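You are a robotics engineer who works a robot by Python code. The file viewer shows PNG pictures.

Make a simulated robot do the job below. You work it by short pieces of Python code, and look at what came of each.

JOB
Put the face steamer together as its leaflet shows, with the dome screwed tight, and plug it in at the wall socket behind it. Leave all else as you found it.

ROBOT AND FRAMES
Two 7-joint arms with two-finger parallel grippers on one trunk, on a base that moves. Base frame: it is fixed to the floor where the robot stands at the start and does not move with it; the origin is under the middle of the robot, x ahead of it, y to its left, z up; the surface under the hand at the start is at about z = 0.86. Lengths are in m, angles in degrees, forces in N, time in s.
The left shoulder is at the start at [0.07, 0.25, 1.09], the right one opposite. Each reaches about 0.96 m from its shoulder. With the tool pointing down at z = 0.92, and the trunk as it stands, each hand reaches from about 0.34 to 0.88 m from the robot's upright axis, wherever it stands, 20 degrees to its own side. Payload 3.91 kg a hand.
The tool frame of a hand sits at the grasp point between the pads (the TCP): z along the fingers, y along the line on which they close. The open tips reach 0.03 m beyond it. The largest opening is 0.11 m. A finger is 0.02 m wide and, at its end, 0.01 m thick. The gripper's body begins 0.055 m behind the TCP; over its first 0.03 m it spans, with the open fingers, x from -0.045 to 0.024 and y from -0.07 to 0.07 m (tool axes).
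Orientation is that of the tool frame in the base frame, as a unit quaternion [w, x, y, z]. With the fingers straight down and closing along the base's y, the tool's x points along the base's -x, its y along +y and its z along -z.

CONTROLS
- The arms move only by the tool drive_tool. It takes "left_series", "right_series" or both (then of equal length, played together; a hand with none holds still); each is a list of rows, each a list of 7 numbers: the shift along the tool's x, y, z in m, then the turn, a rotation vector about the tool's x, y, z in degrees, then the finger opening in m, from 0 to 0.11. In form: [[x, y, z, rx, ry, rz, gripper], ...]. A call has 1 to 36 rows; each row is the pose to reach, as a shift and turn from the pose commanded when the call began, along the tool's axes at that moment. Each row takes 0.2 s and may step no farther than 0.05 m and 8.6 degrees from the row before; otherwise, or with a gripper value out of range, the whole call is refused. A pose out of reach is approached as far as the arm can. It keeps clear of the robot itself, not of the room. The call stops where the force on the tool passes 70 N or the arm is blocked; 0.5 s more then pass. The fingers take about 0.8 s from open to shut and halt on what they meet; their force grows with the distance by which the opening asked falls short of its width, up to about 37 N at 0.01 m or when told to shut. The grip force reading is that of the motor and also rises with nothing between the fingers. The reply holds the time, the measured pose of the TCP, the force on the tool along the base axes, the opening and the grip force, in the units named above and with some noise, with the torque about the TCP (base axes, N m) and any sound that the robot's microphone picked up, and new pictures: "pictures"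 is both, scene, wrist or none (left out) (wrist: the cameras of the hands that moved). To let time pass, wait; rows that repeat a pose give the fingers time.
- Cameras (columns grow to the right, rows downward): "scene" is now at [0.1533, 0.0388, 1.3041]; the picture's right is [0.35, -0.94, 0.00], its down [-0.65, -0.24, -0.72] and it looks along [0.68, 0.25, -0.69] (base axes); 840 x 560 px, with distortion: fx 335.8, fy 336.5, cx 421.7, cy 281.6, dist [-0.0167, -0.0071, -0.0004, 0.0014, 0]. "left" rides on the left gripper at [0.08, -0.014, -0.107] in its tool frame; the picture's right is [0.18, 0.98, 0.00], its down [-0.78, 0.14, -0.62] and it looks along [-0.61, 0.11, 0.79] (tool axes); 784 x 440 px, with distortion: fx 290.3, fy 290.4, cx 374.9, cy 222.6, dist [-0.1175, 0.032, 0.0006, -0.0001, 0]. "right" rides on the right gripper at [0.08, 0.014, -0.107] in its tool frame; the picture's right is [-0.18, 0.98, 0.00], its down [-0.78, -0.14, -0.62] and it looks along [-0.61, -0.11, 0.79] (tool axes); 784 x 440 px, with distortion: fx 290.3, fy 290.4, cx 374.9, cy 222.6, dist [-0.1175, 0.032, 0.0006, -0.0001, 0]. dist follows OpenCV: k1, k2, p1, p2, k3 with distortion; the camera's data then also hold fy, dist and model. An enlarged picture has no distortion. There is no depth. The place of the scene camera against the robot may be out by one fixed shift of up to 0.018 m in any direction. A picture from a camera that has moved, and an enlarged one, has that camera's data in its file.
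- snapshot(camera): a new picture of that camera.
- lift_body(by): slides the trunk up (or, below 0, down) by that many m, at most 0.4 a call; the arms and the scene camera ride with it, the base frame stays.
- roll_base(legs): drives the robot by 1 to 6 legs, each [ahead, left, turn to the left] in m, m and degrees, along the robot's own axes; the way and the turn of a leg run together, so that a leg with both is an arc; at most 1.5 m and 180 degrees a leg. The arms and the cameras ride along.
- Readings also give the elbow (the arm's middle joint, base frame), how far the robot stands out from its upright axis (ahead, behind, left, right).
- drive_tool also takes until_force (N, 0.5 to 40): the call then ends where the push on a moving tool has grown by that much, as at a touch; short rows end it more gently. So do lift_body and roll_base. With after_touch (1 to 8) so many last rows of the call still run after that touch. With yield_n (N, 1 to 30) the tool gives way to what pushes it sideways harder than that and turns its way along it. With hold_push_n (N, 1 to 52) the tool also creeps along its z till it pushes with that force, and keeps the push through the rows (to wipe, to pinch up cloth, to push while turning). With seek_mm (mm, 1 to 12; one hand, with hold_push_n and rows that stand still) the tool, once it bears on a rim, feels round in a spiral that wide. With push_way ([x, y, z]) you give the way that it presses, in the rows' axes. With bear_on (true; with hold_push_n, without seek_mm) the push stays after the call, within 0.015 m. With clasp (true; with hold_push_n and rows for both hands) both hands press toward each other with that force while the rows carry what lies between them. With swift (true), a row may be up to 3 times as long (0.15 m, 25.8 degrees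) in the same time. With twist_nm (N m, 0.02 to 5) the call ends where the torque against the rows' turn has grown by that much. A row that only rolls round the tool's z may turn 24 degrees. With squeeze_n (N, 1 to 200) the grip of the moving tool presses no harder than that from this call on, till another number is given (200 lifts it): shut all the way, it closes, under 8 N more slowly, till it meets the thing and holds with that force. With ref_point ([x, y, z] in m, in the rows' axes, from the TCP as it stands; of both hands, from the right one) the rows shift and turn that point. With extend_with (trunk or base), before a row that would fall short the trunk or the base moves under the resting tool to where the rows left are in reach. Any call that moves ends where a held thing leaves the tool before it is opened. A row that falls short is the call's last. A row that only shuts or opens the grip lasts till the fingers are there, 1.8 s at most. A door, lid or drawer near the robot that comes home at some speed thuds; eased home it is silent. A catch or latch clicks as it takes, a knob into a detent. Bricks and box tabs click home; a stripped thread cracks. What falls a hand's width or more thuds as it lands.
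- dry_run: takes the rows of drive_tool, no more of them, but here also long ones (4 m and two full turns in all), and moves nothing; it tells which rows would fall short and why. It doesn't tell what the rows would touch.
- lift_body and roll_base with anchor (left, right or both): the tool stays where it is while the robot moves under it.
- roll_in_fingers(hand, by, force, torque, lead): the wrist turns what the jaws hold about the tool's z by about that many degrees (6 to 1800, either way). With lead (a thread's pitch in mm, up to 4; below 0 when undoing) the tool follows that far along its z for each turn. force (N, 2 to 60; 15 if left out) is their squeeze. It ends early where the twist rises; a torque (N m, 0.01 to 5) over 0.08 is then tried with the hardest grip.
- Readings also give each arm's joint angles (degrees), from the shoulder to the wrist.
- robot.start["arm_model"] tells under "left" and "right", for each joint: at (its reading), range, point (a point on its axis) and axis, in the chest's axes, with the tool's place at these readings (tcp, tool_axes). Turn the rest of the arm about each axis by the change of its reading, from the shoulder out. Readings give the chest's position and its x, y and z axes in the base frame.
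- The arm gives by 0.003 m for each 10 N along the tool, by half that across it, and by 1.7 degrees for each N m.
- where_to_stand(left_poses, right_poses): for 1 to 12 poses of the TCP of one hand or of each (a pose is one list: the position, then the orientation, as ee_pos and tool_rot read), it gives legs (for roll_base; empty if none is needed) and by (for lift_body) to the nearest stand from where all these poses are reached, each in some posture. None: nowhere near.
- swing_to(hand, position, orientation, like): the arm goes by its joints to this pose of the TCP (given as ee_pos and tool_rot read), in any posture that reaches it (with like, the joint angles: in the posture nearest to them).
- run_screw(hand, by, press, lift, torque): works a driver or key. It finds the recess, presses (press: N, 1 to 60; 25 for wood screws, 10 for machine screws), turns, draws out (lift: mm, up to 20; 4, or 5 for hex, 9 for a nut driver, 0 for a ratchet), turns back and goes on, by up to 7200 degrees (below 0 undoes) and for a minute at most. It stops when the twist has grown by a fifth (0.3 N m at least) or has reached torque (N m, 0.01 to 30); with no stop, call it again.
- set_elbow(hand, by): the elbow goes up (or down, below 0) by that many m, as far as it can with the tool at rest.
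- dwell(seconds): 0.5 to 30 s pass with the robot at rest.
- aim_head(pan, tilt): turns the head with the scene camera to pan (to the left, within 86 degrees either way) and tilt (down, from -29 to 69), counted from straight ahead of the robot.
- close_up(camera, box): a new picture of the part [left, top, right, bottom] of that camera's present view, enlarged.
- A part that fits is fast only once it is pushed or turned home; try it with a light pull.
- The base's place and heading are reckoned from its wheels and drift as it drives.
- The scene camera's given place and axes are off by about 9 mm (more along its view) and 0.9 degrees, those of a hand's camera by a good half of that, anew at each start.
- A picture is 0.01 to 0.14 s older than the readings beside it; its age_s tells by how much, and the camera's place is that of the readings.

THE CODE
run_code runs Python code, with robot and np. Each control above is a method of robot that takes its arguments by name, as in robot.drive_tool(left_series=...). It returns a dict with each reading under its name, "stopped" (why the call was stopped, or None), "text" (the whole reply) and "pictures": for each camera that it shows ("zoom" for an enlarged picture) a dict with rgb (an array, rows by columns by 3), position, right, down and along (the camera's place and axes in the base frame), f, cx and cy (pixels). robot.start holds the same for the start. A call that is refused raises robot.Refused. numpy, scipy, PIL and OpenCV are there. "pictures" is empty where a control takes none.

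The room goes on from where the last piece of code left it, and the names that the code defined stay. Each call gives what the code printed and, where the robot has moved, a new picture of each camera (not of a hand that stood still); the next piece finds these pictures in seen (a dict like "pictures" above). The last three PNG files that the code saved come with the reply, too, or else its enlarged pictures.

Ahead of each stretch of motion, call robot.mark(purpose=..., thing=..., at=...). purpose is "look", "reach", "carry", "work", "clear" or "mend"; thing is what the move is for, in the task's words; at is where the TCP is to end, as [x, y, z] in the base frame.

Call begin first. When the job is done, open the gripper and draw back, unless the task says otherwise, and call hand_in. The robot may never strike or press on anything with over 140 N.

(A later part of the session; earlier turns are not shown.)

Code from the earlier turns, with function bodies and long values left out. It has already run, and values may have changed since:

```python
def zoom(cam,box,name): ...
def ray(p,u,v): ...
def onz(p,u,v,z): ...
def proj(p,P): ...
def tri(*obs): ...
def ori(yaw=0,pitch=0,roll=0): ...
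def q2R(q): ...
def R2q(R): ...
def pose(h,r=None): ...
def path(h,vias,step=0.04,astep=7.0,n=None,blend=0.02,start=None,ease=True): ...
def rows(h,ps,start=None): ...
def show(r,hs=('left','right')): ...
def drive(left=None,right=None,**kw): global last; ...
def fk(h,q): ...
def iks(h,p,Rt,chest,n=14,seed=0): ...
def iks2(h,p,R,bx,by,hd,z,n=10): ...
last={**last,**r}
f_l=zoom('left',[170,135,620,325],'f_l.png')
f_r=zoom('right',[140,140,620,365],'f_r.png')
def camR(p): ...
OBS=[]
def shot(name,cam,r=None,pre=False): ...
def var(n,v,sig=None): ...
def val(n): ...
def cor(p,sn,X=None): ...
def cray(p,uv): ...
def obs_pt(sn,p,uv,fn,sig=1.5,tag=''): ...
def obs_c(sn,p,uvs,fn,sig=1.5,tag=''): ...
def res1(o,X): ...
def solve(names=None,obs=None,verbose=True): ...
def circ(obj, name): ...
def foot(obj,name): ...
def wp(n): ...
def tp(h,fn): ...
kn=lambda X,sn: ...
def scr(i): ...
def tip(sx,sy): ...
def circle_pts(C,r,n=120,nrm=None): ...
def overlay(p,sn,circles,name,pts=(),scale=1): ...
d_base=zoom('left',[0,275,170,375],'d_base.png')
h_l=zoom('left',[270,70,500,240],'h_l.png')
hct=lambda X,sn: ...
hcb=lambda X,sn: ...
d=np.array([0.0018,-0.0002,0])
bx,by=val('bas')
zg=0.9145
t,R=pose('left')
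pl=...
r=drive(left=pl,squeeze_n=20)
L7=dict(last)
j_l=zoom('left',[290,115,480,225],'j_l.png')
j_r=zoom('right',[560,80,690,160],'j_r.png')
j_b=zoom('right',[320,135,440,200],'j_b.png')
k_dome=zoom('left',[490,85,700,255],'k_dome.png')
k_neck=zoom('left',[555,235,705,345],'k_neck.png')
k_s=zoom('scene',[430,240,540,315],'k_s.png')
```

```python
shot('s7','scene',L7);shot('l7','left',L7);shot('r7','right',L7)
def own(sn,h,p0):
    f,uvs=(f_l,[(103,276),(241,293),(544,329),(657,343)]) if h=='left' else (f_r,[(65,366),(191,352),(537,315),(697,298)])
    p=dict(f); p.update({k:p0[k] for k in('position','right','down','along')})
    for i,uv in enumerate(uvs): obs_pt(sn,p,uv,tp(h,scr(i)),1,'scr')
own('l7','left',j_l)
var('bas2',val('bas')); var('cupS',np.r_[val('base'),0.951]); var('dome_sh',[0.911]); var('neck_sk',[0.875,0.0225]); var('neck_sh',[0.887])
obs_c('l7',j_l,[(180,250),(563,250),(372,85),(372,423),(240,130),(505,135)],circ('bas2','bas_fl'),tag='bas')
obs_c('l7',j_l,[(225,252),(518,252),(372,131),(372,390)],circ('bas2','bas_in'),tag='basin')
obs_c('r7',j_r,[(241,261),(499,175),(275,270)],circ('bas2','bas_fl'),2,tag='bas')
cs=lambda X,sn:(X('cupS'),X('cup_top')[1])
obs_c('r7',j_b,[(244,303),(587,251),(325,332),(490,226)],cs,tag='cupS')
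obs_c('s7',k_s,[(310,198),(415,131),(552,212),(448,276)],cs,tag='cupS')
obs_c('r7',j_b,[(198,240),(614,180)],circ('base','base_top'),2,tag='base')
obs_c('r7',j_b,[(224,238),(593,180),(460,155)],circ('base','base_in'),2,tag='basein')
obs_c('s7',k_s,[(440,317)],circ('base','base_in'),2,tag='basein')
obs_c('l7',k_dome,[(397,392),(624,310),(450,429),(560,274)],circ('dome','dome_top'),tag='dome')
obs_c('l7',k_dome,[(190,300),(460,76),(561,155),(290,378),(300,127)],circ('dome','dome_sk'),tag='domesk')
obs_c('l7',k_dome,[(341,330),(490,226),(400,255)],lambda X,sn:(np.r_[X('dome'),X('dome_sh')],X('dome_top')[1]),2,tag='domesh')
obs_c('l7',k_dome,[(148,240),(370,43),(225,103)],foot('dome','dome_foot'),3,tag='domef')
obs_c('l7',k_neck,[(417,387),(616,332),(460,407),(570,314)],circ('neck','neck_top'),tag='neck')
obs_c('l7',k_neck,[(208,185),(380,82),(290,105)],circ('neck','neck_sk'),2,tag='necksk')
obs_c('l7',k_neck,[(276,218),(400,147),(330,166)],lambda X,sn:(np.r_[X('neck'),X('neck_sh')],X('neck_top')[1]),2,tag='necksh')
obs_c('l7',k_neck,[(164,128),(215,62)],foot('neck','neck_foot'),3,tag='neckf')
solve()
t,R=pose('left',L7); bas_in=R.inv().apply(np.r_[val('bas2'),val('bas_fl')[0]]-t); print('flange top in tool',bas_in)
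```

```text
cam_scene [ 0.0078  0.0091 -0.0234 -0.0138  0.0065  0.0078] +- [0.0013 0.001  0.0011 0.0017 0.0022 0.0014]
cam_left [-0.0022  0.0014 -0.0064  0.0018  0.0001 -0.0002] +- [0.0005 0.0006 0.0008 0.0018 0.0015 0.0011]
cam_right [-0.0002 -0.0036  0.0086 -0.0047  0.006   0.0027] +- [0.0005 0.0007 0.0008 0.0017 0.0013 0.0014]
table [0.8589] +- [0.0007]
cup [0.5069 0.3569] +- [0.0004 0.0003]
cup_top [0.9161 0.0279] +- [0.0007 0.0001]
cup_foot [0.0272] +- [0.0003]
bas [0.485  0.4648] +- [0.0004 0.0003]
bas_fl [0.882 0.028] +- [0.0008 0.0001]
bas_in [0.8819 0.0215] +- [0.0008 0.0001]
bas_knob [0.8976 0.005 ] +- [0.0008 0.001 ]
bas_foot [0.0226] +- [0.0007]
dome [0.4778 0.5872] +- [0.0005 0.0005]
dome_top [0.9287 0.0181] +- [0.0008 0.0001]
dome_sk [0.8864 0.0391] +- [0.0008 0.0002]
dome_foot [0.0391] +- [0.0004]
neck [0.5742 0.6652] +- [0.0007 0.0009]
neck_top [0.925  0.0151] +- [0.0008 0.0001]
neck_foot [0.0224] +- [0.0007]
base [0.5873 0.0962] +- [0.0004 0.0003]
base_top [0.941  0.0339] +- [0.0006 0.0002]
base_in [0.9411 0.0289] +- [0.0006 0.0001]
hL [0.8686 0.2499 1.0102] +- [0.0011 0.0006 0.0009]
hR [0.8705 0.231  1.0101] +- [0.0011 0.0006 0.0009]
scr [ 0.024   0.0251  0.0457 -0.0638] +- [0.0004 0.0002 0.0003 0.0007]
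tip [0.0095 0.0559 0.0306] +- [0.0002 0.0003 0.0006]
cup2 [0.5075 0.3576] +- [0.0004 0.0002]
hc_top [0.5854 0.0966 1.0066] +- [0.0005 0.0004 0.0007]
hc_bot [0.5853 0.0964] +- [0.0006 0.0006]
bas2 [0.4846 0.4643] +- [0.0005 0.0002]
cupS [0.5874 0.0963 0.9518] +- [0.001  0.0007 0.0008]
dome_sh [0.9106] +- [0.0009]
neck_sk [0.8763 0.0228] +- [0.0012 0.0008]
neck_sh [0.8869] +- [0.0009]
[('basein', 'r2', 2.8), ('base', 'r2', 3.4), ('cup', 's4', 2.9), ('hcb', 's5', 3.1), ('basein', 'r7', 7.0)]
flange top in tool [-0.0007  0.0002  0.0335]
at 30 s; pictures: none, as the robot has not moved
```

```python
B=val('cupS')[:2]; Rb=ori(-45); off=Rb.apply([-0.0007,0.0002,0]); tx,ty=B[0]-off[0],B[1]-off[1]
t,R=pose('left')
pl=path('left',[([t[0],t[1],0.965],ori(-10)),([0.54,0.27,1.03],ori(-28)),([tx,ty,1.032],Rb),([tx,ty,1.0135],Rb)],step=0.04,blend=0.012)
print(len(pl),robot.dry_run(left_series=rows('left',pl))['text'])
robot.mark(purpose='carry',thing='green basket into the cup',at=[float(tx),float(ty),0.9875])
r=drive(left=pl); show(r,['left']); print(tx,ty)
L8=dict(last)
m_l=zoom('left',[290,100,480,225],'m_l.png')
m_r=zoom('right',[320,145,440,220],'m_r.png')
m_s=zoom('scene',[435,225,540,300],'m_s.png')
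```

```text
13 every row is in reach
t 33.2 stopped None
left [0.5858, 0.0966, 1.0126] z [ 0.0023  0.0055 -1.    ] y [0.7074 0.7067 0.0055] F [0.0, -0.3, 0.0] M [0.0, 0.0, 0.0] w 0.0107 gf 19.1 J [98.1, -5.8, -83.6, 66.1, 94.9, -98.3, 39.8]
0.5867804518634594 0.09666367683477607
m_l.png (443, 784, 3) {'position': array([0.5199, 0.1425, 1.1207]), 'right': array([0.5694, 0.8221, 0.0033]), 'down': array([ 0.6475, -0.4508,  0.6143]), 'along': array([ 0.5065, -0.3477, -0.789 ]), 'f': 992.9, 'cx': 355.2, 'cy': 435.0, 'age_s': 0.032}
m_r.png (443, 784, 3) {'position': array([ 0.3316, -0.0661,  1.0376]), 'right': array([-0.4647,  0.876 ,  0.1289]), 'down': array([ 0.1694, -0.0549,  0.984 ]), 'along': array([ 0.869 ,  0.4792, -0.1229]), 'f': 1690.8, 'cx': 361.5, 'cy': 458.6, 'age_s': 0.049}
m_s.png (564, 840, 3) {'position': array([0.1958, 0.3316, 1.3136]), 'right': array([-0.2617, -0.9652, -0.0017]), 'down': array([-0.622 ,  0.17  , -0.7643]), 'along': array([ 0.738 , -0.1989, -0.6449]), 'f': 2529.1, 'cx': -75.9, 'cy': 425.8, 'age_s': 0.038}
at 33 s; pictures: scene, left, m_l.png, m_r.png, m_s.png
```

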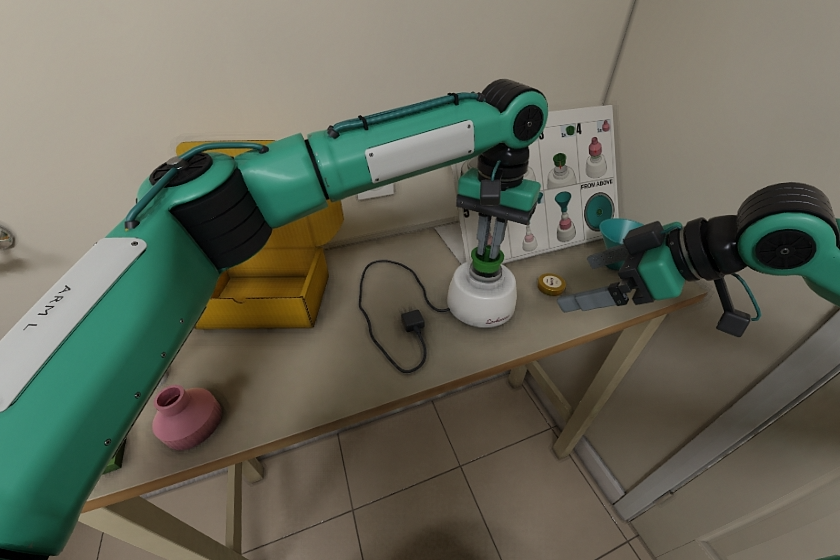

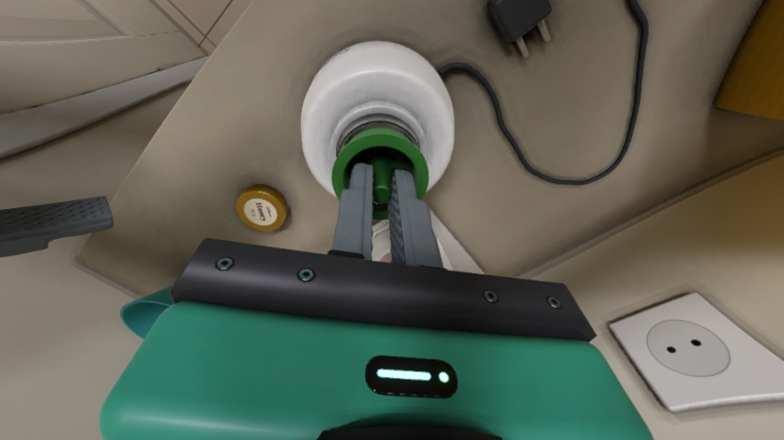

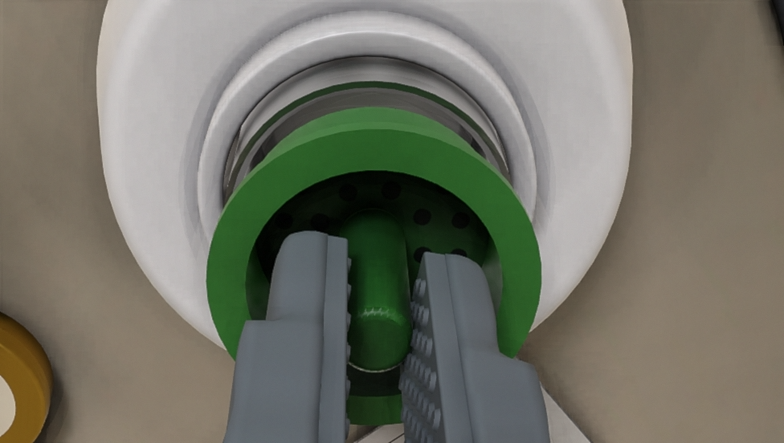

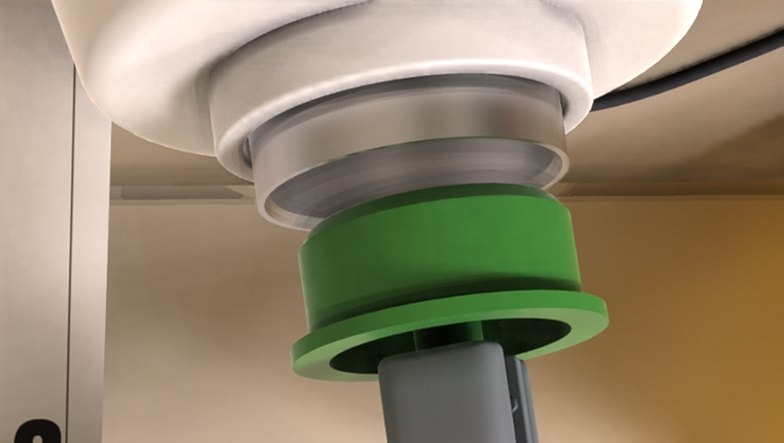

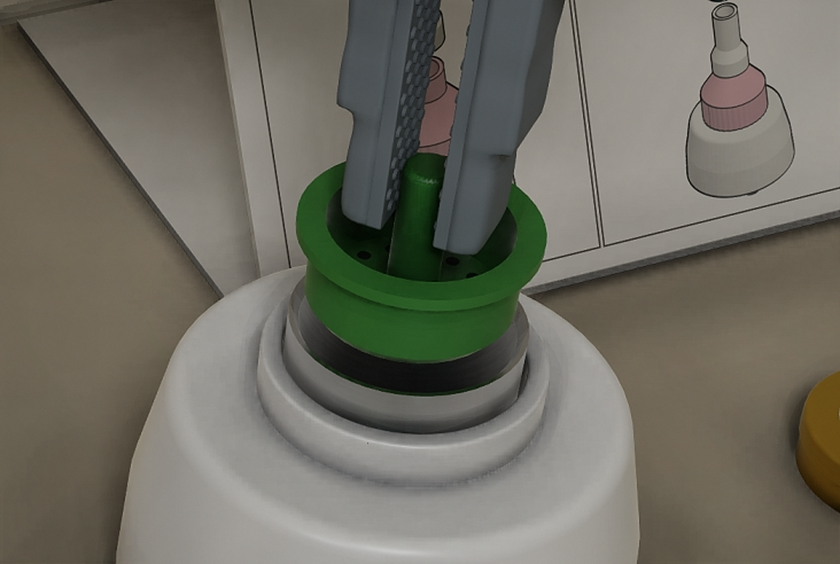

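```python
shot('s8','scene',L8);shot('l8','left',L8);shot('r8','right',L8)
t,R=pose('left',L8); n0=len(OBS)
var('hb',t+R.apply(bas_in)); hb=lambda X,sn:(X('hb'),X('bas_fl')[1]); hbi=lambda X,sn:(X('hb'),X('bas_in')[1])
obs_c('l8',m_l,[(206,280),(541,280),(374,129),(374,425)],hb,tag='hb');obs_c('l8',m_l,[(246,282),(502,282),(374,170)],hbi,tag='hb')
obs_c('r8',m_r,[(290,369),(609,316),(330,381)],hb,2,tag='hb')
obs_c('s8',m_s,[(296,222),(547,235),(430,299)],hb,2,tag='hb')
obs_c('r8',m_r,[(256,204),(569,158),(480,136)],cs,tag='cupS')
obs_c('s8',m_s,[(288,310),(529,327),(420,396)],cs,2,tag='cupS')
obs_c('l8',m_l,[(372,81),(280,112),(460,109)],cs,2,tag='cupS')
obs_c('l8',m_l,[(372,57),(280,85),(460,84)],circ('base','base_in'),2,tag='basein')
solve(['hb','cupS','sh_s8','sh_l8','sh_r8'])
d=np.r_[val('cupS')[:2]-val('hb')[:2],0]; print(d,R.inv().apply(val('hb')-t))
assert np.linalg.norm(d)<0.004
d=d*0.8
pl=[(t+d+[0,0,-dz],R,0.0) for dz in (0.003,0.01,0.019,0.024,0.028,0.031)]
r=drive(left=pl,until_force=4); show(r,['left'])
n_r=zoom('right',[320,145,440,220],'n_r.png')
```

```text
hb [0.5855 0.0978 0.9811] +- [0.0003 0.0003 0.0005]
cupS [0.5874 0.0963 0.9517] +- [0.0003 0.0002 0.0002]
[('basein', 'r2', 2.8), ('base', 'r2', 3.4), ('cup', 's4', 2.9), ('hcb', 's5', 3.1), ('basein', 'r7', 7.0)]
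[ 0.0019 -0.0015  0.    ] [0.001  0.0004 0.0315]
t 35.3 stopped stopped in row 6 (left hand): the force on the tool changed by as much as was asked; the commanded pose now lies on the row's line, as far along as the tool got
left [0.5884, 0.0953, 0.9882] z [ 0.0026  0.0011 -1.    ] y [0.7075 0.7068 0.0026] F [0.7, 0.0, 0.2] M [-0.01, 0.01, -0.02] w 0.0107 gf 18.7 J [96.2, -5.6, -85.4, 66.8, 93.8, -96.0, 39.9]
n_r.png (443, 784, 3) {'position': array([ 0.3317, -0.0665,  1.0376]), 'right': array([-0.4645,  0.876 ,  0.1296]), 'down': array([ 0.1698, -0.0555,  0.9839]), 'along': array([ 0.8691,  0.4791, -0.123 ]), 'f': 1690.8, 'cx': 361.5, 'cy': 458.6, 'age_s': 0.029}
at 35 s; pictures: scene, left, n_r.png
```

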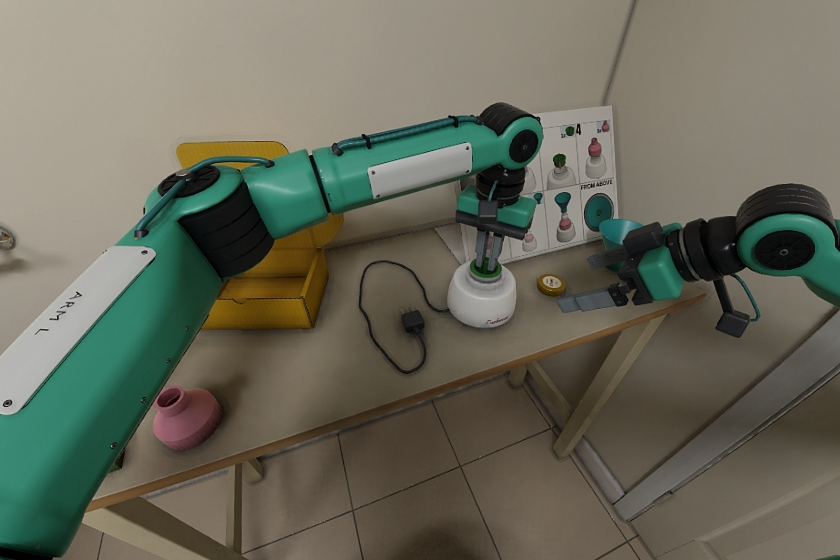

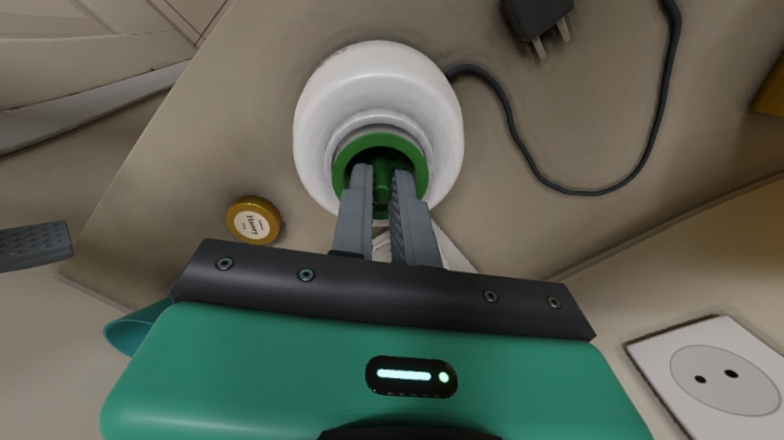

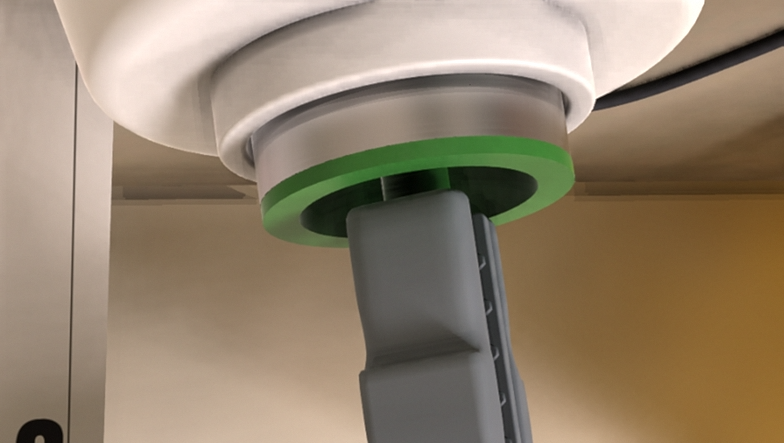

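```python
t,R=pose('left')
robot.mark(purpose='clear',thing='green basket',at=[float(t[0]),float(t[1]),1.03])
r=drive(left=[(t,R,0.028)])
dx,dy=val('dome'); zg=0.9415
t,R=pose('left')
pl=path('left',[([t[0],t[1],1.03],R,0.03),([0.53,0.35,1.03],ori(-15),0.05),([dx,dy,1.0],ori(15),0.062),([dx,dy,zg],ori(15),0.062)],step=0.042,blend=0.012)
pl.append((pl[-1][0],pl[-1][1],0.0))
print(len(pl),robot.dry_run(left_series=rows('left',pl))['text'])
robot.mark(purpose='reach',thing='pink dome',at=[float(dx),float(dy),zg])
r=drive(left=pl,squeeze_n=200); show(r,['left'])
L9=dict(last)
p_l=zoom('left',[280,95,490,235],'p_l.png')
p_r=zoom('right',[585,90,705,170],'p_r.png')
p_b=zoom('right',[320,145,440,220],'p_b.png')
```

```text
17 every row is in reach
t 40.3 stopped None
left [0.4775, 0.5869, 0.9436] z [-0.0022  0.0017 -1.    ] y [-0.2538  0.9672  0.0022] F [0.0, 0.4, 8.4] M [0.2, -0.03, 0.01] w 0.0347 gf 36.9 J [89.4, 72.8, -82.1, 137.3, 95.1, -95.1, 91.6]
p_l.png (443, 784, 3) {'position': array([0.4052, 0.5526, 1.0494]), 'right': array([-0.4218,  0.9067,  0.0015]), 'down': array([0.7146, 0.3314, 0.616 ]), 'along': array([ 0.558 ,  0.261 , -0.7877]), 'f': 883.9, 'cx': 358.9, 'cy': 404.9, 'age_s': 0.031}
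p_r.png (443, 784, 3) {'position': array([ 0.3315, -0.066 ,  1.0377]), 'right': array([-0.4644,  0.8761,  0.1291]), 'down': array([ 0.1698, -0.0549,  0.9839]), 'along': array([ 0.8691,  0.4789, -0.1232]), 'f': 1384.9, 'cx': -1025.9, 'cy': 711.1, 'age_s': 0.048}
p_b.png (443, 784, 3) {'position': array([ 0.3315, -0.066 ,  1.0377]), 'right': array([-0.4644,  0.8761,  0.1291]), 'down': array([ 0.1698, -0.0549,  0.9839]), 'along': array([ 0.8691,  0.4789, -0.1232]), 'f': 1690.8, 'cx': 361.5, 'cy': 458.6, 'age_s': 0.048}
at 40 s; pictures: scene, left, p_l.png, p_r.png, p_b.png
```

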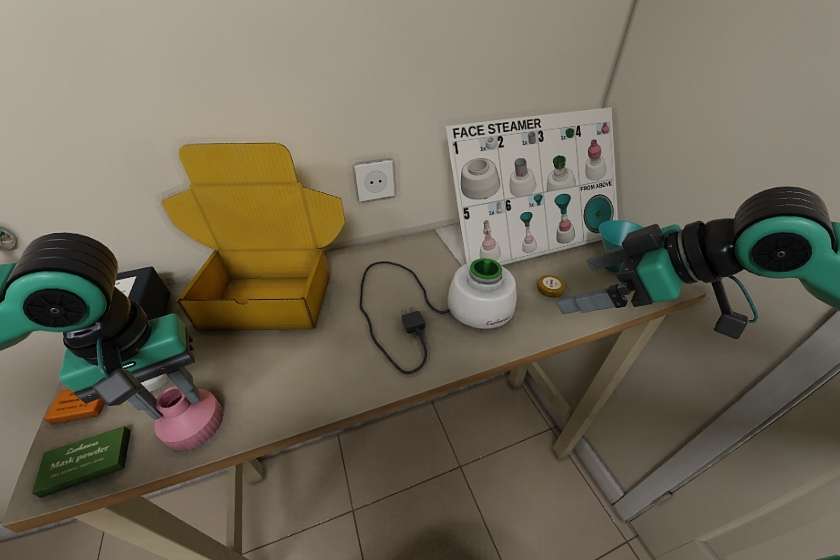

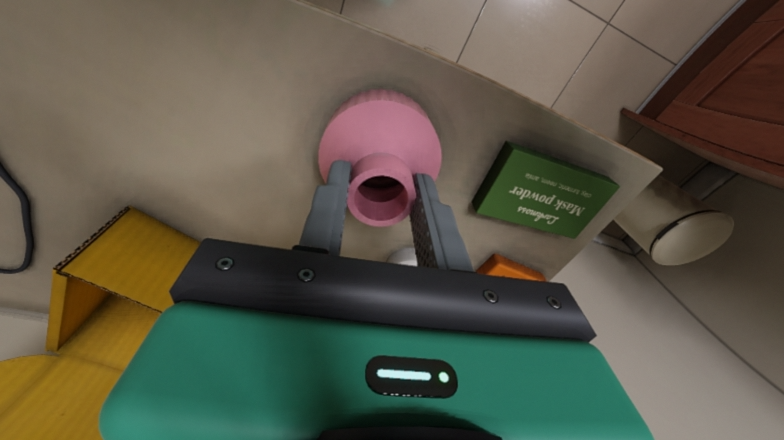

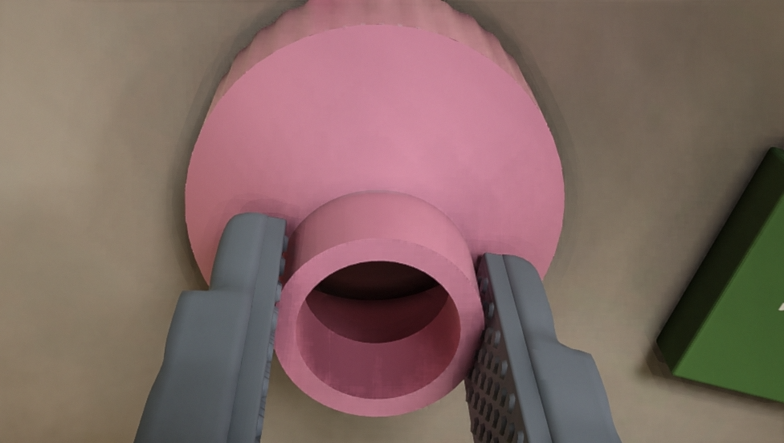

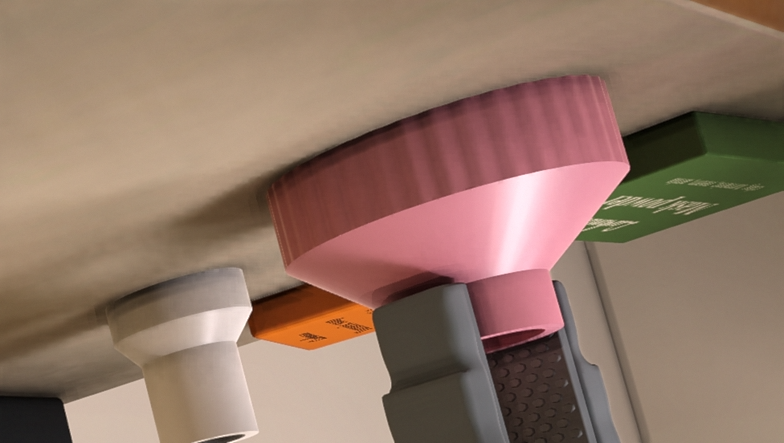

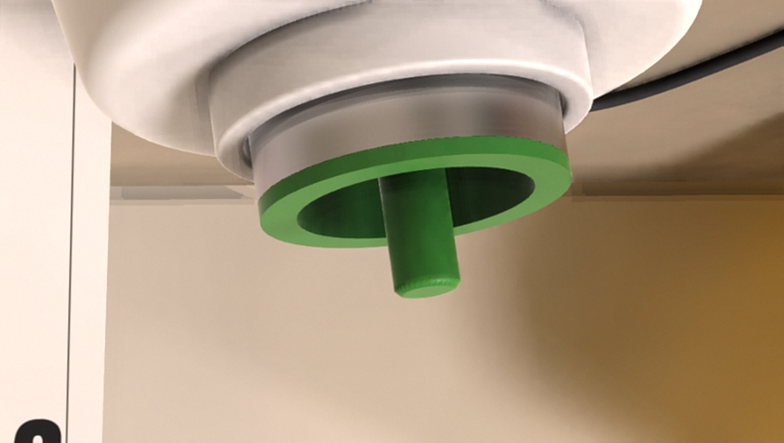

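```python
shot('s9','scene',L9);shot('l9','left',L9);shot('r9','right',L9)
own('l9','left',p_l)
var('dome2',val('dome'))
obs_c('l9',p_l,[(274,328),(484,328),(379,238),(379,417)],circ('dome2','dome_top'),tag='dome')
obs_c('l9',p_l,[(185,195),(565,195),(377,25),(250,70),(505,73)],circ('dome2','dome_sk'),tag='domesk')
obs_c('r9',p_r,[(286,272),(630,168),(460,192)],circ('dome2','dome_sk'),2,tag='domesk')
solve(['dome2','sh_l9','sh_r9'])
t,R=pose('left',L9); dome_in=R.inv().apply(np.r_[val('dome2'),val('dome_top')[0]]-t); print('dome top in tool',dome_in)
B=val('base'); Rb=ori(70); off=Rb.apply([dome_in[0],dome_in[1],0]); tx,ty=B[0]-off[0],B[1]-off[1]
pl=path('left',[([t[0],t[1],1.0],ori(15)),([0.53,0.35,1.07],ori(40)),([tx,ty,1.078],Rb),([tx,ty,1.032],Rb)],step=0.04,blend=0.012)
print(len(pl),robot.dry_run(left_series=rows('left',pl))['text'],tx,ty)
```

```text
dome2 [0.4782 0.5876] +- [0.0002 0.0002]
[('basein', 'r2', 2.8), ('base', 'r2', 3.4), ('cup', 's4', 2.9), ('hcb', 's5', 3.1), ('basein', 'r7', 7.0)]
dome top in tool [-0.0008  0.0005  0.0149]
17 every row is in reach 0.5874140410978647 0.09521457794420006
at 40 s; pictures: scene
```

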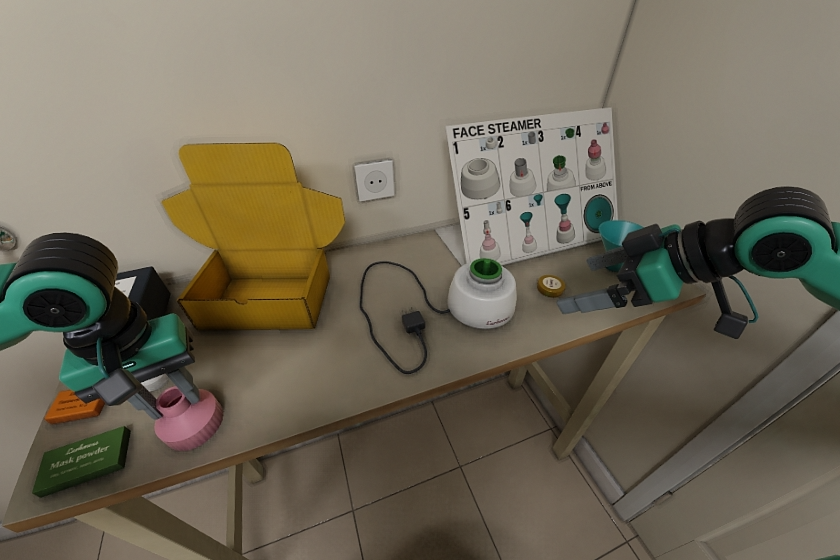

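```python
pl=path('left',[([t[0],t[1],1.0],ori(15)),([0.53,0.35,1.075],ori(40)),([tx,ty,1.085],Rb),([tx,ty,1.035],Rb)],step=0.036,blend=0.012)
robot.mark(purpose='carry',thing='pink dome onto the base',at=[float(tx),float(ty),1.024])
r=drive(left=pl); show(r,['left']); print(tx,ty)
L10=dict(last)
q_l=zoom('left',[280,80,490,235],'q_l.png')
q_r=zoom('right',[310,140,450,235],'q_r.png')
q_s=zoom('scene',[430,215,550,305],'q_s.png')
```

```text
t 44.6 stopped None
left [0.5888, 0.0954, 1.0321] z [ 0.0023 -0.0033 -1.    ] y [-0.94    0.3412 -0.0033] F [-0.3, 0.4, -1.7] M [0.01, 0.0, 0.03] w 0.0345 gf 37.2 J [103.9, -5.7, -89.5, 65.1, 102.5, -94.5, 153.7]
0.5874140410978647 0.09521457794420006
q_l.png (443, 784, 3) {'position': array([0.5755, 0.0158, 1.1399]), 'right': array([-0.9861,  0.1663, -0.0046]), 'down': array([0.1286, 0.7798, 0.6127]), 'along': array([ 0.1055,  0.6036, -0.7903]), 'f': 793.8, 'cx': 362.2, 'cy': 408.9, 'age_s': 0.027}
q_r.png (443, 784, 3) {'position': array([ 0.332 , -0.0663,  1.0377]), 'right': array([-0.464 ,  0.8764,  0.1291]), 'down': array([ 0.1687, -0.0556,  0.9841]), 'along': array([ 0.8697,  0.4783, -0.122 ]), 'f': 1332.7, 'cx': 367.6, 'cy': 385.9, 'age_s': 0.044}
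q_s.png (564, 840, 3) {'position': array([0.1957, 0.3311, 1.3139]), 'right': array([-0.2618, -0.9651, -0.0021]), 'down': array([-0.622 ,  0.1704, -0.7643]), 'along': array([ 0.738 , -0.1988, -0.6449]), 'f': 2105.5, 'cx': -8.9, 'cy': 417.5, 'age_s': 0.033}
at 45 s; pictures: scene, left, q_l.png, q_r.png, q_s.png
```

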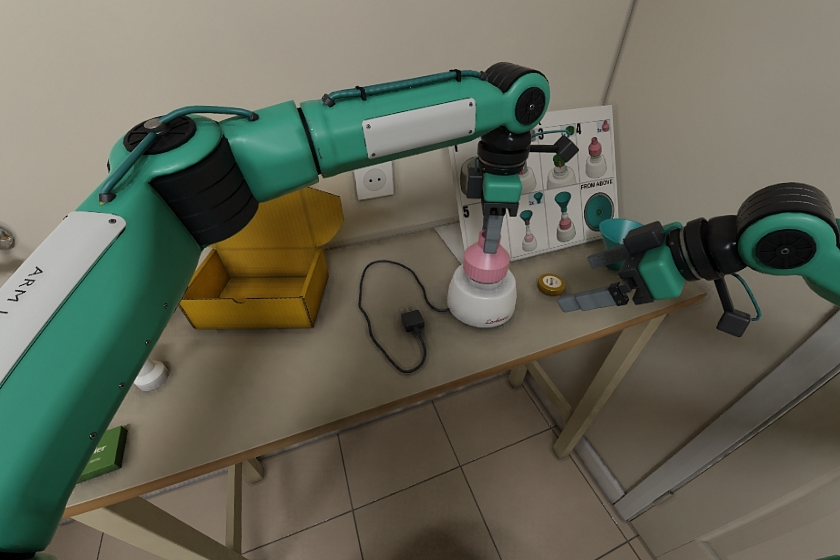

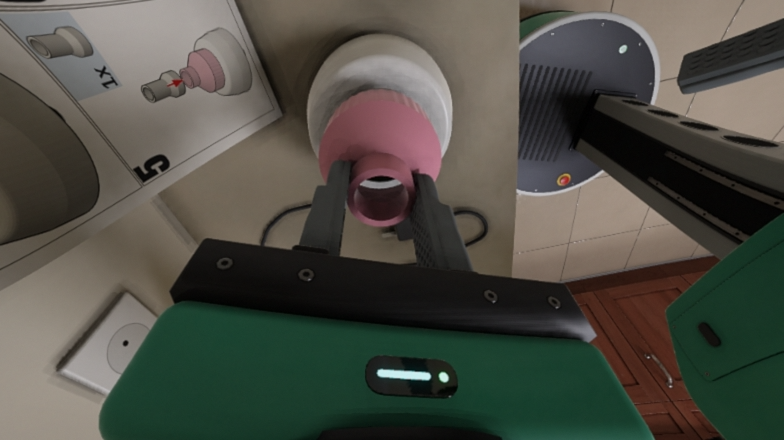

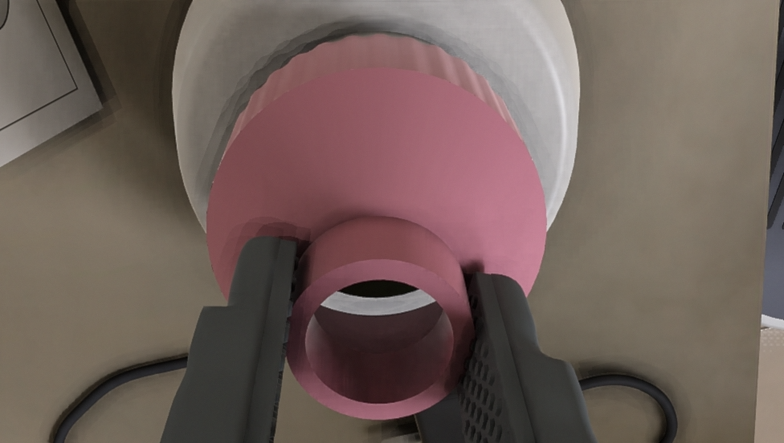

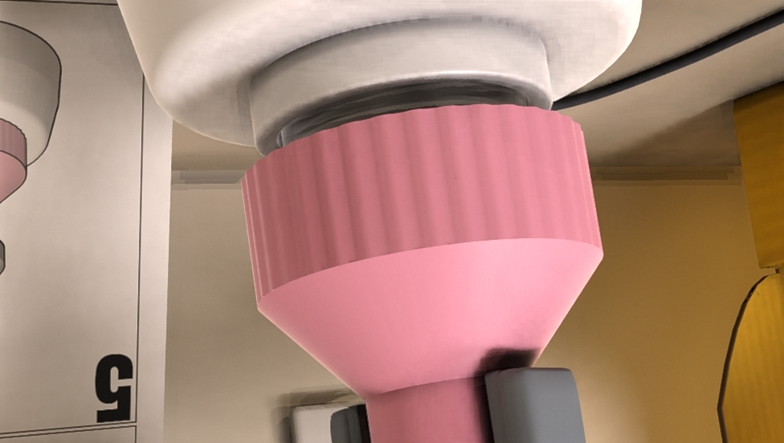

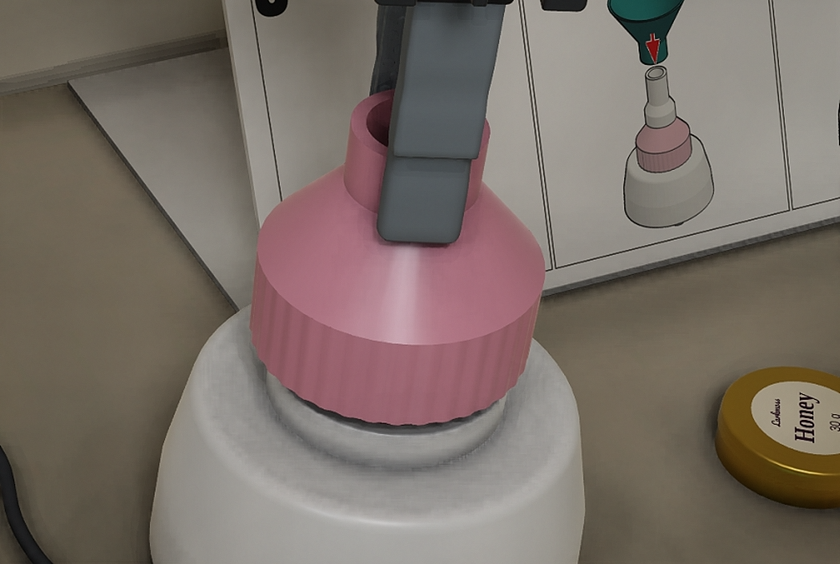

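```python
shot('s10','scene',L10);shot('l10','left',L10);shot('r10','right',L10)
t,R=pose('left',L10)
var('base_nf',[0.929]); nf=lambda X,sn:(np.r_[X('base'),X('base_nf')],X('base_top')[1])
var('base_wide',[0.885,0.064],[0.003,0.01])
obs_c('r7',j_b,[(191,162),(470,66),(330,87),(600,100)],nf,2,tag='nf')
obs_c('l4',d_base,[(270,137),(594,288),(440,168),(190,152)],nf,2,tag='nf')
obs_c('s7',k_s,[(440,367),(330,335),(530,345)],nf,3,tag='nf')
obs_c('l8',m_l,[(98,75),(632,100)],circ('base','base_wide'),2,tag='wide')
obs_c('l5',h_l,[(192,120),(563,125)],circ('base','base_wide'),2,tag='wide')
var('hd',t+R.apply(dome_in)); var('hd_n',[0,0],0.02)
def hdc(dz,rn):
    def f(X,sn):
        n=np.r_[X('hd_n'),1.]; n/=np.linalg.norm(n); return (X('hd')+n*dz,rn,n)
    return f
dT=val('dome_top')[0]
hd_top=hdc(0,val('dome_top')[1]);hd_sk=hdc(val('dome_sk')[0]-dT,val('dome_sk')[1]);hd_bot=hdc(val('table')[0]+0.0005-dT,val('dome_foot')[0])
obs_c('l10',q_l,[(286,339),(474,339),(380,259),(380,419)],hd_top,tag='hd')
obs_c('l10',q_l,[(207,222),(547,225),(378,68),(265,108),(490,109)],hd_sk,tag='hd')
obs_c('l10',q_l,[(378,33)],hd_bot,2,tag='hd')
obs_c('r10',q_r,[(258,306),(603,253),(430,246),(540,238),(330,267)],hd_sk,tag='hd')
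obs_c('r10',q_r,[(241,184),(480,104),(350,123),(583,128)],hd_bot,2,tag='hd')
obs_c('s10',q_s,[(257,250),(545,270),(410,344),(320,324),(500,326)],hd_sk,tag='hd')
obs_c('s10',q_s,[(400,424),(300,400),(490,405)],hd_bot,2,tag='hd')
obs_c('s10',q_s,[(350,122),(490,130)],hd_top,2,tag='hd')
obs_c('r10',q_r,[(251,88),(450,18),(350,33),(543,42)],nf,2,tag='nf')
obs_c('r10',q_r,[(255,143),(552,98)],circ('base','base_top'),2,tag='base')
obs_c('r10',q_r,[(450,79),(350,95),(274,140)],circ('base','base_in'),2,tag='basein')
obs_c('s10',q_s,[(266,370),(507,392)],circ('base','base_top'),2,tag='base')
obs_c('s10',q_s,[(390,434)],circ('base','base_in'),2,tag='basein')
obs_c('l10',q_l,[(173,85),(580,90)],circ('base','base_wide'),2,tag='wide')
solve(['hd','hd_n','base_nf','base_wide','sh_s10','sh_l10','sh_r10'])
cb=hd_bot(val,0); print('bottom',cb[0],'offset',val('base')-cb[0][:2],'in tool',R.inv().apply(val('hd')-t))
cc=[hd_top(val,0),hd_sk(val,0),cb,nf(val,0),circ('base','base_top')(val,0)]
overlay(q_l,'l10',cc+[circ('base','base_wide')(val,0)],'o1.png');overlay(q_r,'r10',cc,'o2.png');overlay(q_s,'s10',cc,'o3.png');
```

```text
hd [0.5881 0.0971 1.0197] +- [0.0004 0.0004 0.0003]
hd_n [0.0026 0.0015] +- [0.0056 0.0053]
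base_nf [0.9298] +- [0.0001]
base_wide [0.8859 0.0648] +- [0.0029 0.0007]
[('basein', 'r2', 2.8), ('base', 'r2', 3.4), ('cup', 's4', 2.9), ('hcb', 's5', 3.1), ('basein', 'r7', 7.0), ('base', 's10', 3.5), ('basein', 's10', 7.9)]
bottom [0.5879 0.097  0.9504] offset [-0.0006 -0.0008] in tool [-0.0013  0.0013  0.0124]
at 45 s; pictures: o1.png, o2.png, o3.png
```

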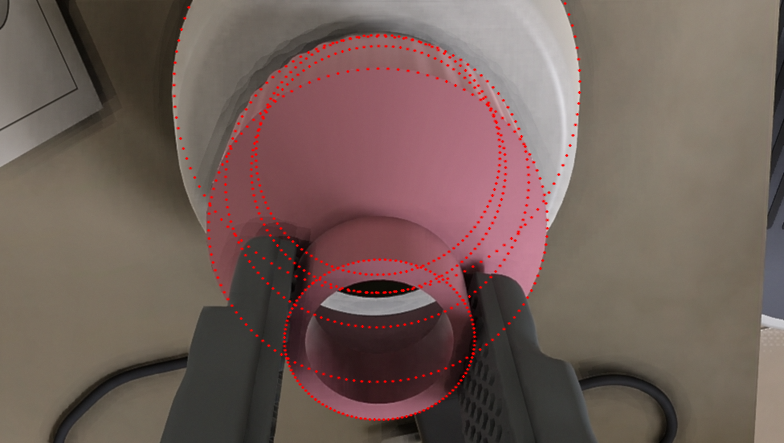

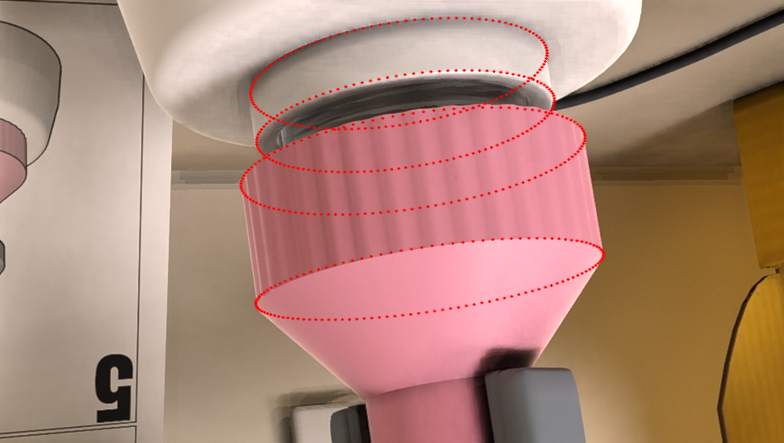

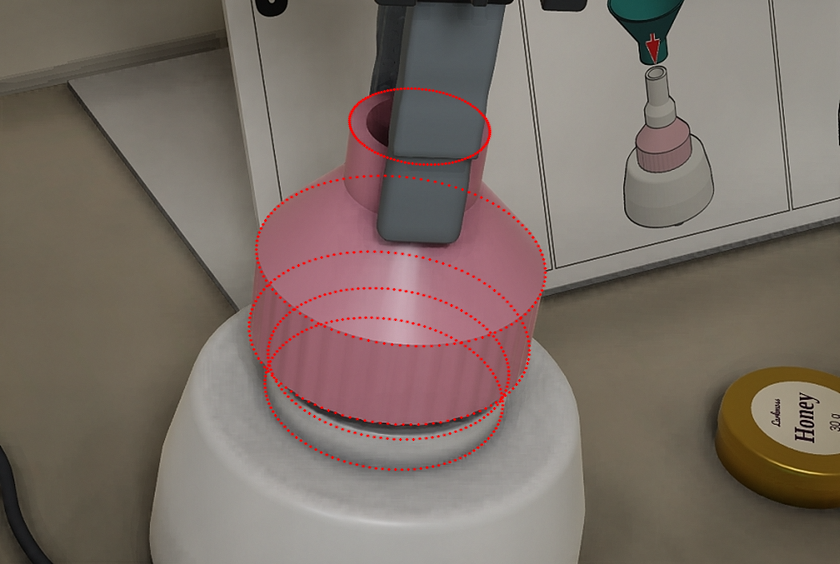

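```python
t,R=pose('left'); d=np.array([-0.0006,-0.0008,0])
pl=[(t+d+[0,0,-dz],R,0.0) for dz in (0.004,0.008,0.011,0.014,0.017,0.020,0.023)]
r=drive(left=pl,until_force=5); show(r,['left']); print(r['text'])
L11=dict(last)
s_r=zoom('right',[310,140,450,235],'s_r.png')
s_s=zoom('scene',[430,215,550,305],'s_s.png')
```

```text
t 46.4 stopped stopped in row 7 (left hand): the force on the tool changed by as much as was asked; the commanded pose now lies on the row's line, as far along as the tool got
left [0.5878, 0.0953, 1.0174] z [ 0.0012 -0.0016 -1.    ] y [-0.9409  0.3386 -0.0016] F [-0.2, -0.9, -0.2] M [0.05, 0.08, -0.02] w 0.0345 gf 36.4 J [102.7, -5.9, -89.9, 65.3, 101.7, -93.9, 153.8]
t: 46.4
left_ee_pos: [0.5878, 0.0953, 1.0174]
left_tool_rot: [0.0, -0.575, 0.818, -0.001]
left_ft_force: [-0.2, -0.9, -0.2]
left_moment: [0.05, 0.08, -0.02]
left_width: 0.0345
left_gripper_force: 36.4
left_joint angles: [102.7, -5.9, -89.9, 65.3, 101.7, -93.9, 153.8]
left_elbow: [0.5214, 0.4634, 1.1792]
right_ee_pos: [0.4487, -0.0018, 1.0205]
right_tool_rot: [0.367, -0.278, 0.88, 0.118]
right_ft_force: [-0.7, 0.2, 0.2]
right_moment: [-0.04, 0.04, -0.02]
right_width: 0.1098
right_gripper_force: 0.1
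right_joint angles: [65.8, 82.0, -52.3, 132.8, 94.3, -57.0, 3.7]
right_elbow: [0.0383, -0.2845, 1.0745]
left joints allow a turn about the tool's z of: [320.0, -20.0]
trunk travel left (down, up): [-0.528, 0.412]
robot x, y, heading: [0.0333, 0.3738, -12.3]
stands out: [0.655, 0.29, 0.313, 0.723]
chest position: [0.0409, 0.3702, 1.092]
chest axes: [[0.9777, -0.2098, -0.0035], [0.2099, 0.9777, 0.0021], [0.0029, -0.0028, 1.0]]
head pan, tilt: [-3.1, 39.9]
stopped in row 7 (left hand): the force on the tool changed by as much as was asked; the commanded pose now lies on the row's line, as far along as the tool got
s_r.png (443, 784, 3) {'position': array([ 0.3322, -0.0662,  1.0376]), 'right': array([-0.464 ,  0.8764,  0.1292]), 'down': array([ 0.1691, -0.0556,  0.9841]), 'along': array([ 0.8696,  0.4784, -0.1224]), 'f': 1332.7, 'cx': 367.6, 'cy': 385.9, 'age_s': 0.042}
s_s.png (564, 840, 3) {'position': array([0.1957, 0.3313, 1.3138]), 'right': array([-0.2617, -0.9651, -0.002 ]), 'down': array([-0.622 ,  0.1702, -0.7643]), 'along': array([ 0.738 , -0.1988, -0.6448]), 'f': 2105.5, 'cx': -8.9, 'cy': 417.5, 'age_s': 0.03}
at 46 s; pictures: scene, left, s_r.png, s_s.png
```

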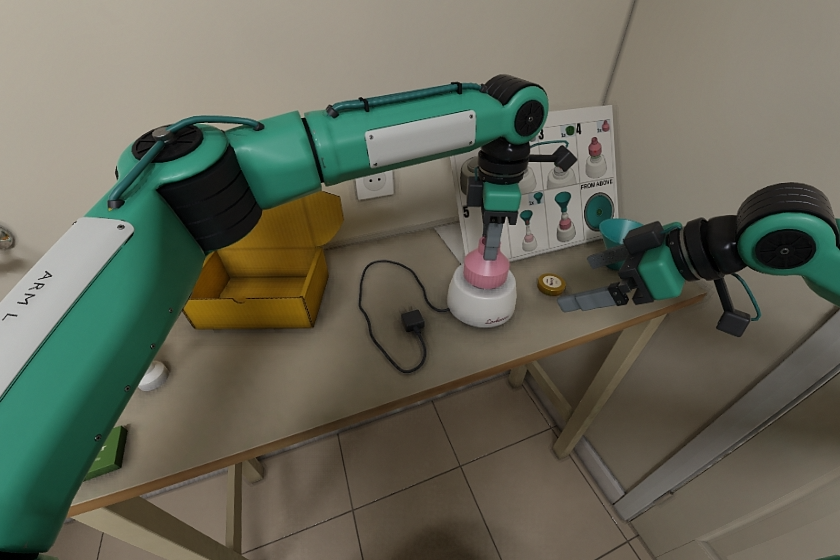

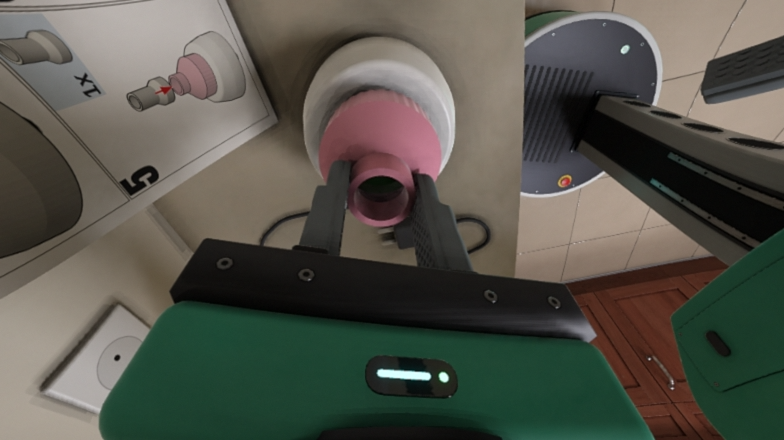

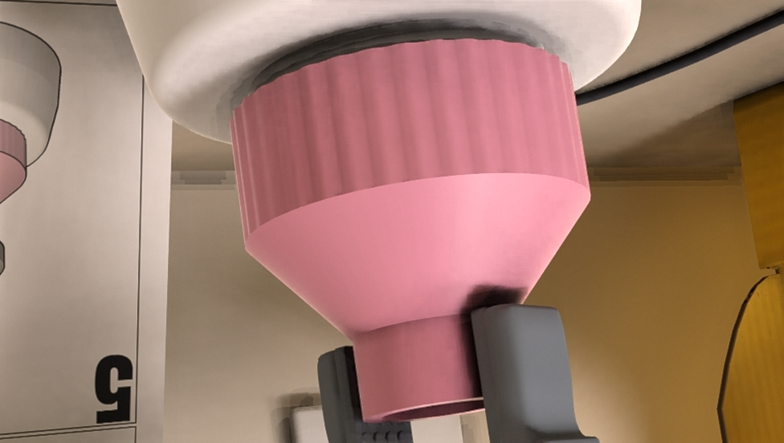

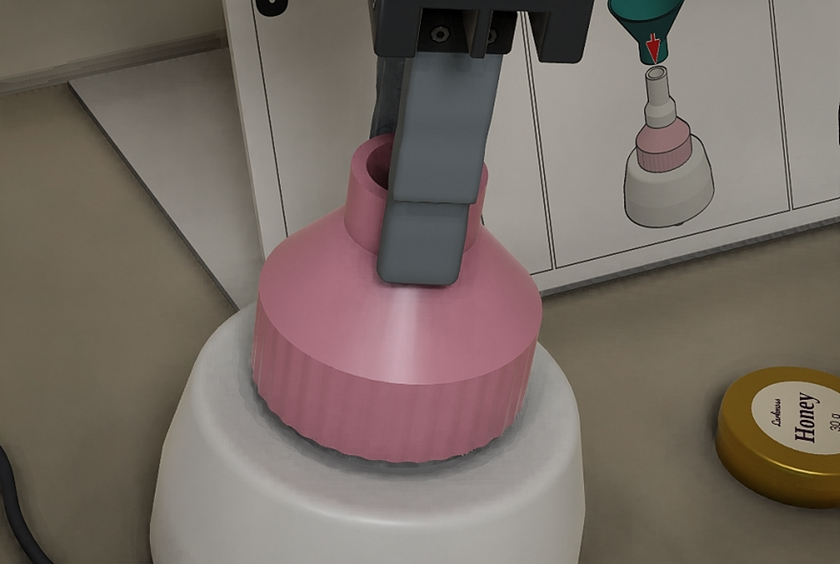

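```python
B=val('base'); Rh=ori(35,68); Ch=np.r_[B,0.9298]; Th=Ch-Rh.apply([0.0095,0,0.03]); hd=np.array([np.cos(np.radians(35)),np.sin(np.radians(35)),0])
pr=path('right',[(Th-0.075*hd+[0,0,0.03],Rh,0.088),(Th+[0,0,0.006],Rh,0.088)],step=0.03,blend=0.012)
print(Th,len(pr),robot.dry_run(right_series=rows('right',pr))['text'])
```

```text
[0.5674 0.0823 0.9498] 8 every row is in reach
at 46 s; pictures: scene
```

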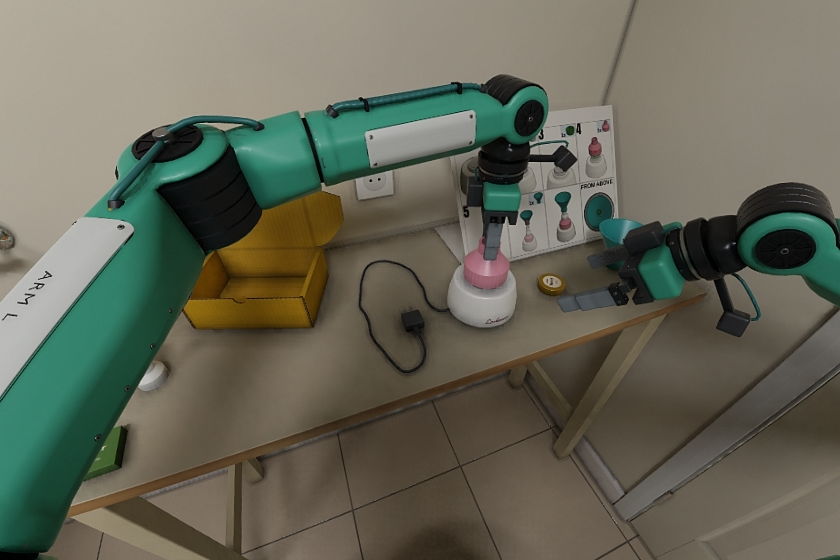

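```python
t_plug_r=zoom('right',[440,85,520,140],'t_plug_r.png')
t_mask_r=zoom('right',[0,110,110,240],'t_mask_r.png')
t_plug_s=zoom('scene',[375,295,455,350],'t_plug_s.png')
shot('r11','right',L11);shot('s11','scene',L11)
robot.mark(purpose='reach',thing='steamer base (hold it down)',at=list(map(float,Th)))
r=drive(right=pr); show(r); print(r['right_elbow'])
L12=dict(last)
u_s=zoom('scene',[430,225,570,325],'u_s.png')
u_l=zoom('left',[270,20,500,180],'u_l.png')
u_r=zoom('right',[220,100,540,300],'u_r.png')
```

```text
t_plug_r.png (443, 784, 3) {'position': array([ 0.3322, -0.0662,  1.0376]), 'right': array([-0.464 ,  0.8764,  0.1292]), 'down': array([ 0.1691, -0.0556,  0.9841]), 'along': array([ 0.8696,  0.4784, -0.1224]), 'f': 2088.0, 'cx': -397.5, 'cy': 1046.7, 'age_s': 0.042}
t_mask_r.png (443, 784, 3) {'position': array([ 0.3322, -0.0662,  1.0376]), 'right': array([-0.464 ,  0.8764,  0.1292]), 'down': array([ 0.1691, -0.0556,  0.9841]), 'along': array([ 0.8696,  0.4784, -0.1224]), 'f': 883.9, 'cx': 1387.9, 'cy': 385.0, 'age_s': 0.042}
t_plug_s.png (564, 840, 3) {'position': array([0.1957, 0.3313, 1.3138]), 'right': array([-0.2617, -0.9651, -0.002 ]), 'down': array([-0.622 ,  0.1702, -0.7643]), 'along': array([ 0.738 , -0.1988, -0.6448]), 'f': 3445.0, 'cx': 489.2, 'cy': -136.9, 'age_s': 0.03}
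t 48.6 stopped None
left [0.5878, 0.0953, 1.0174] z [ 0.0028 -0.0005 -1.    ] y [-0.9405  0.3397 -0.0028] F [-0.3, -0.6, 0.1] M [0.11, 0.09, -0.04] w 0.0345 gf 36.9 J [102.7, -5.9, -89.9, 65.3, 101.7, -93.9, 153.9]
right [0.5674, 0.0826, 0.9558] z [ 0.7601  0.5292 -0.3772] y [-0.5703  0.8214  0.0033] F [0.2, 0.1, -0.5] M [-0.02, 0.0, 0.0] w 0.088 gf 0.1 J [53.0, 62.2, -57.3, 124.8, 58.6, -31.9, 18.5]
[0.1452, -0.2582, 0.9821]
u_s.png (564, 840, 3) {'position': array([0.1962, 0.3315, 1.3138]), 'right': array([-0.2617, -0.9651, -0.0017]), 'down': array([-0.6223,  0.1701, -0.7641]), 'along': array([ 0.7377, -0.1989, -0.6451]), 'f': 1892.2, 'cx': -22.1, 'cy': 319.1, 'age_s': 0.03}
u_l.png (443, 784, 3) {'position': array([0.5748, 0.0147, 1.1253]), 'right': array([-0.9858,  0.1685, -0.0017]), 'down': array([0.1319, 0.7779, 0.6145]), 'along': array([ 0.1049,  0.6054, -0.7889]), 'f': 731.1, 'cx': 363.5, 'cy': 550.8, 'age_s': 0.024}
u_r.png (443, 784, 3) {'position': array([0.4524, 0.0215, 0.9205]), 'right': array([-0.5056,  0.8462,  0.1683]), 'down': array([-0.1458, -0.2761,  0.95  ]), 'along': array([0.8504, 0.4557, 0.263 ]), 'f': 610.3, 'cx': 379.7, 'cy': 273.3, 'age_s': 0.041}
at 49 s; pictures: scene, right, u_s.png, u_l.png, u_r.png
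```

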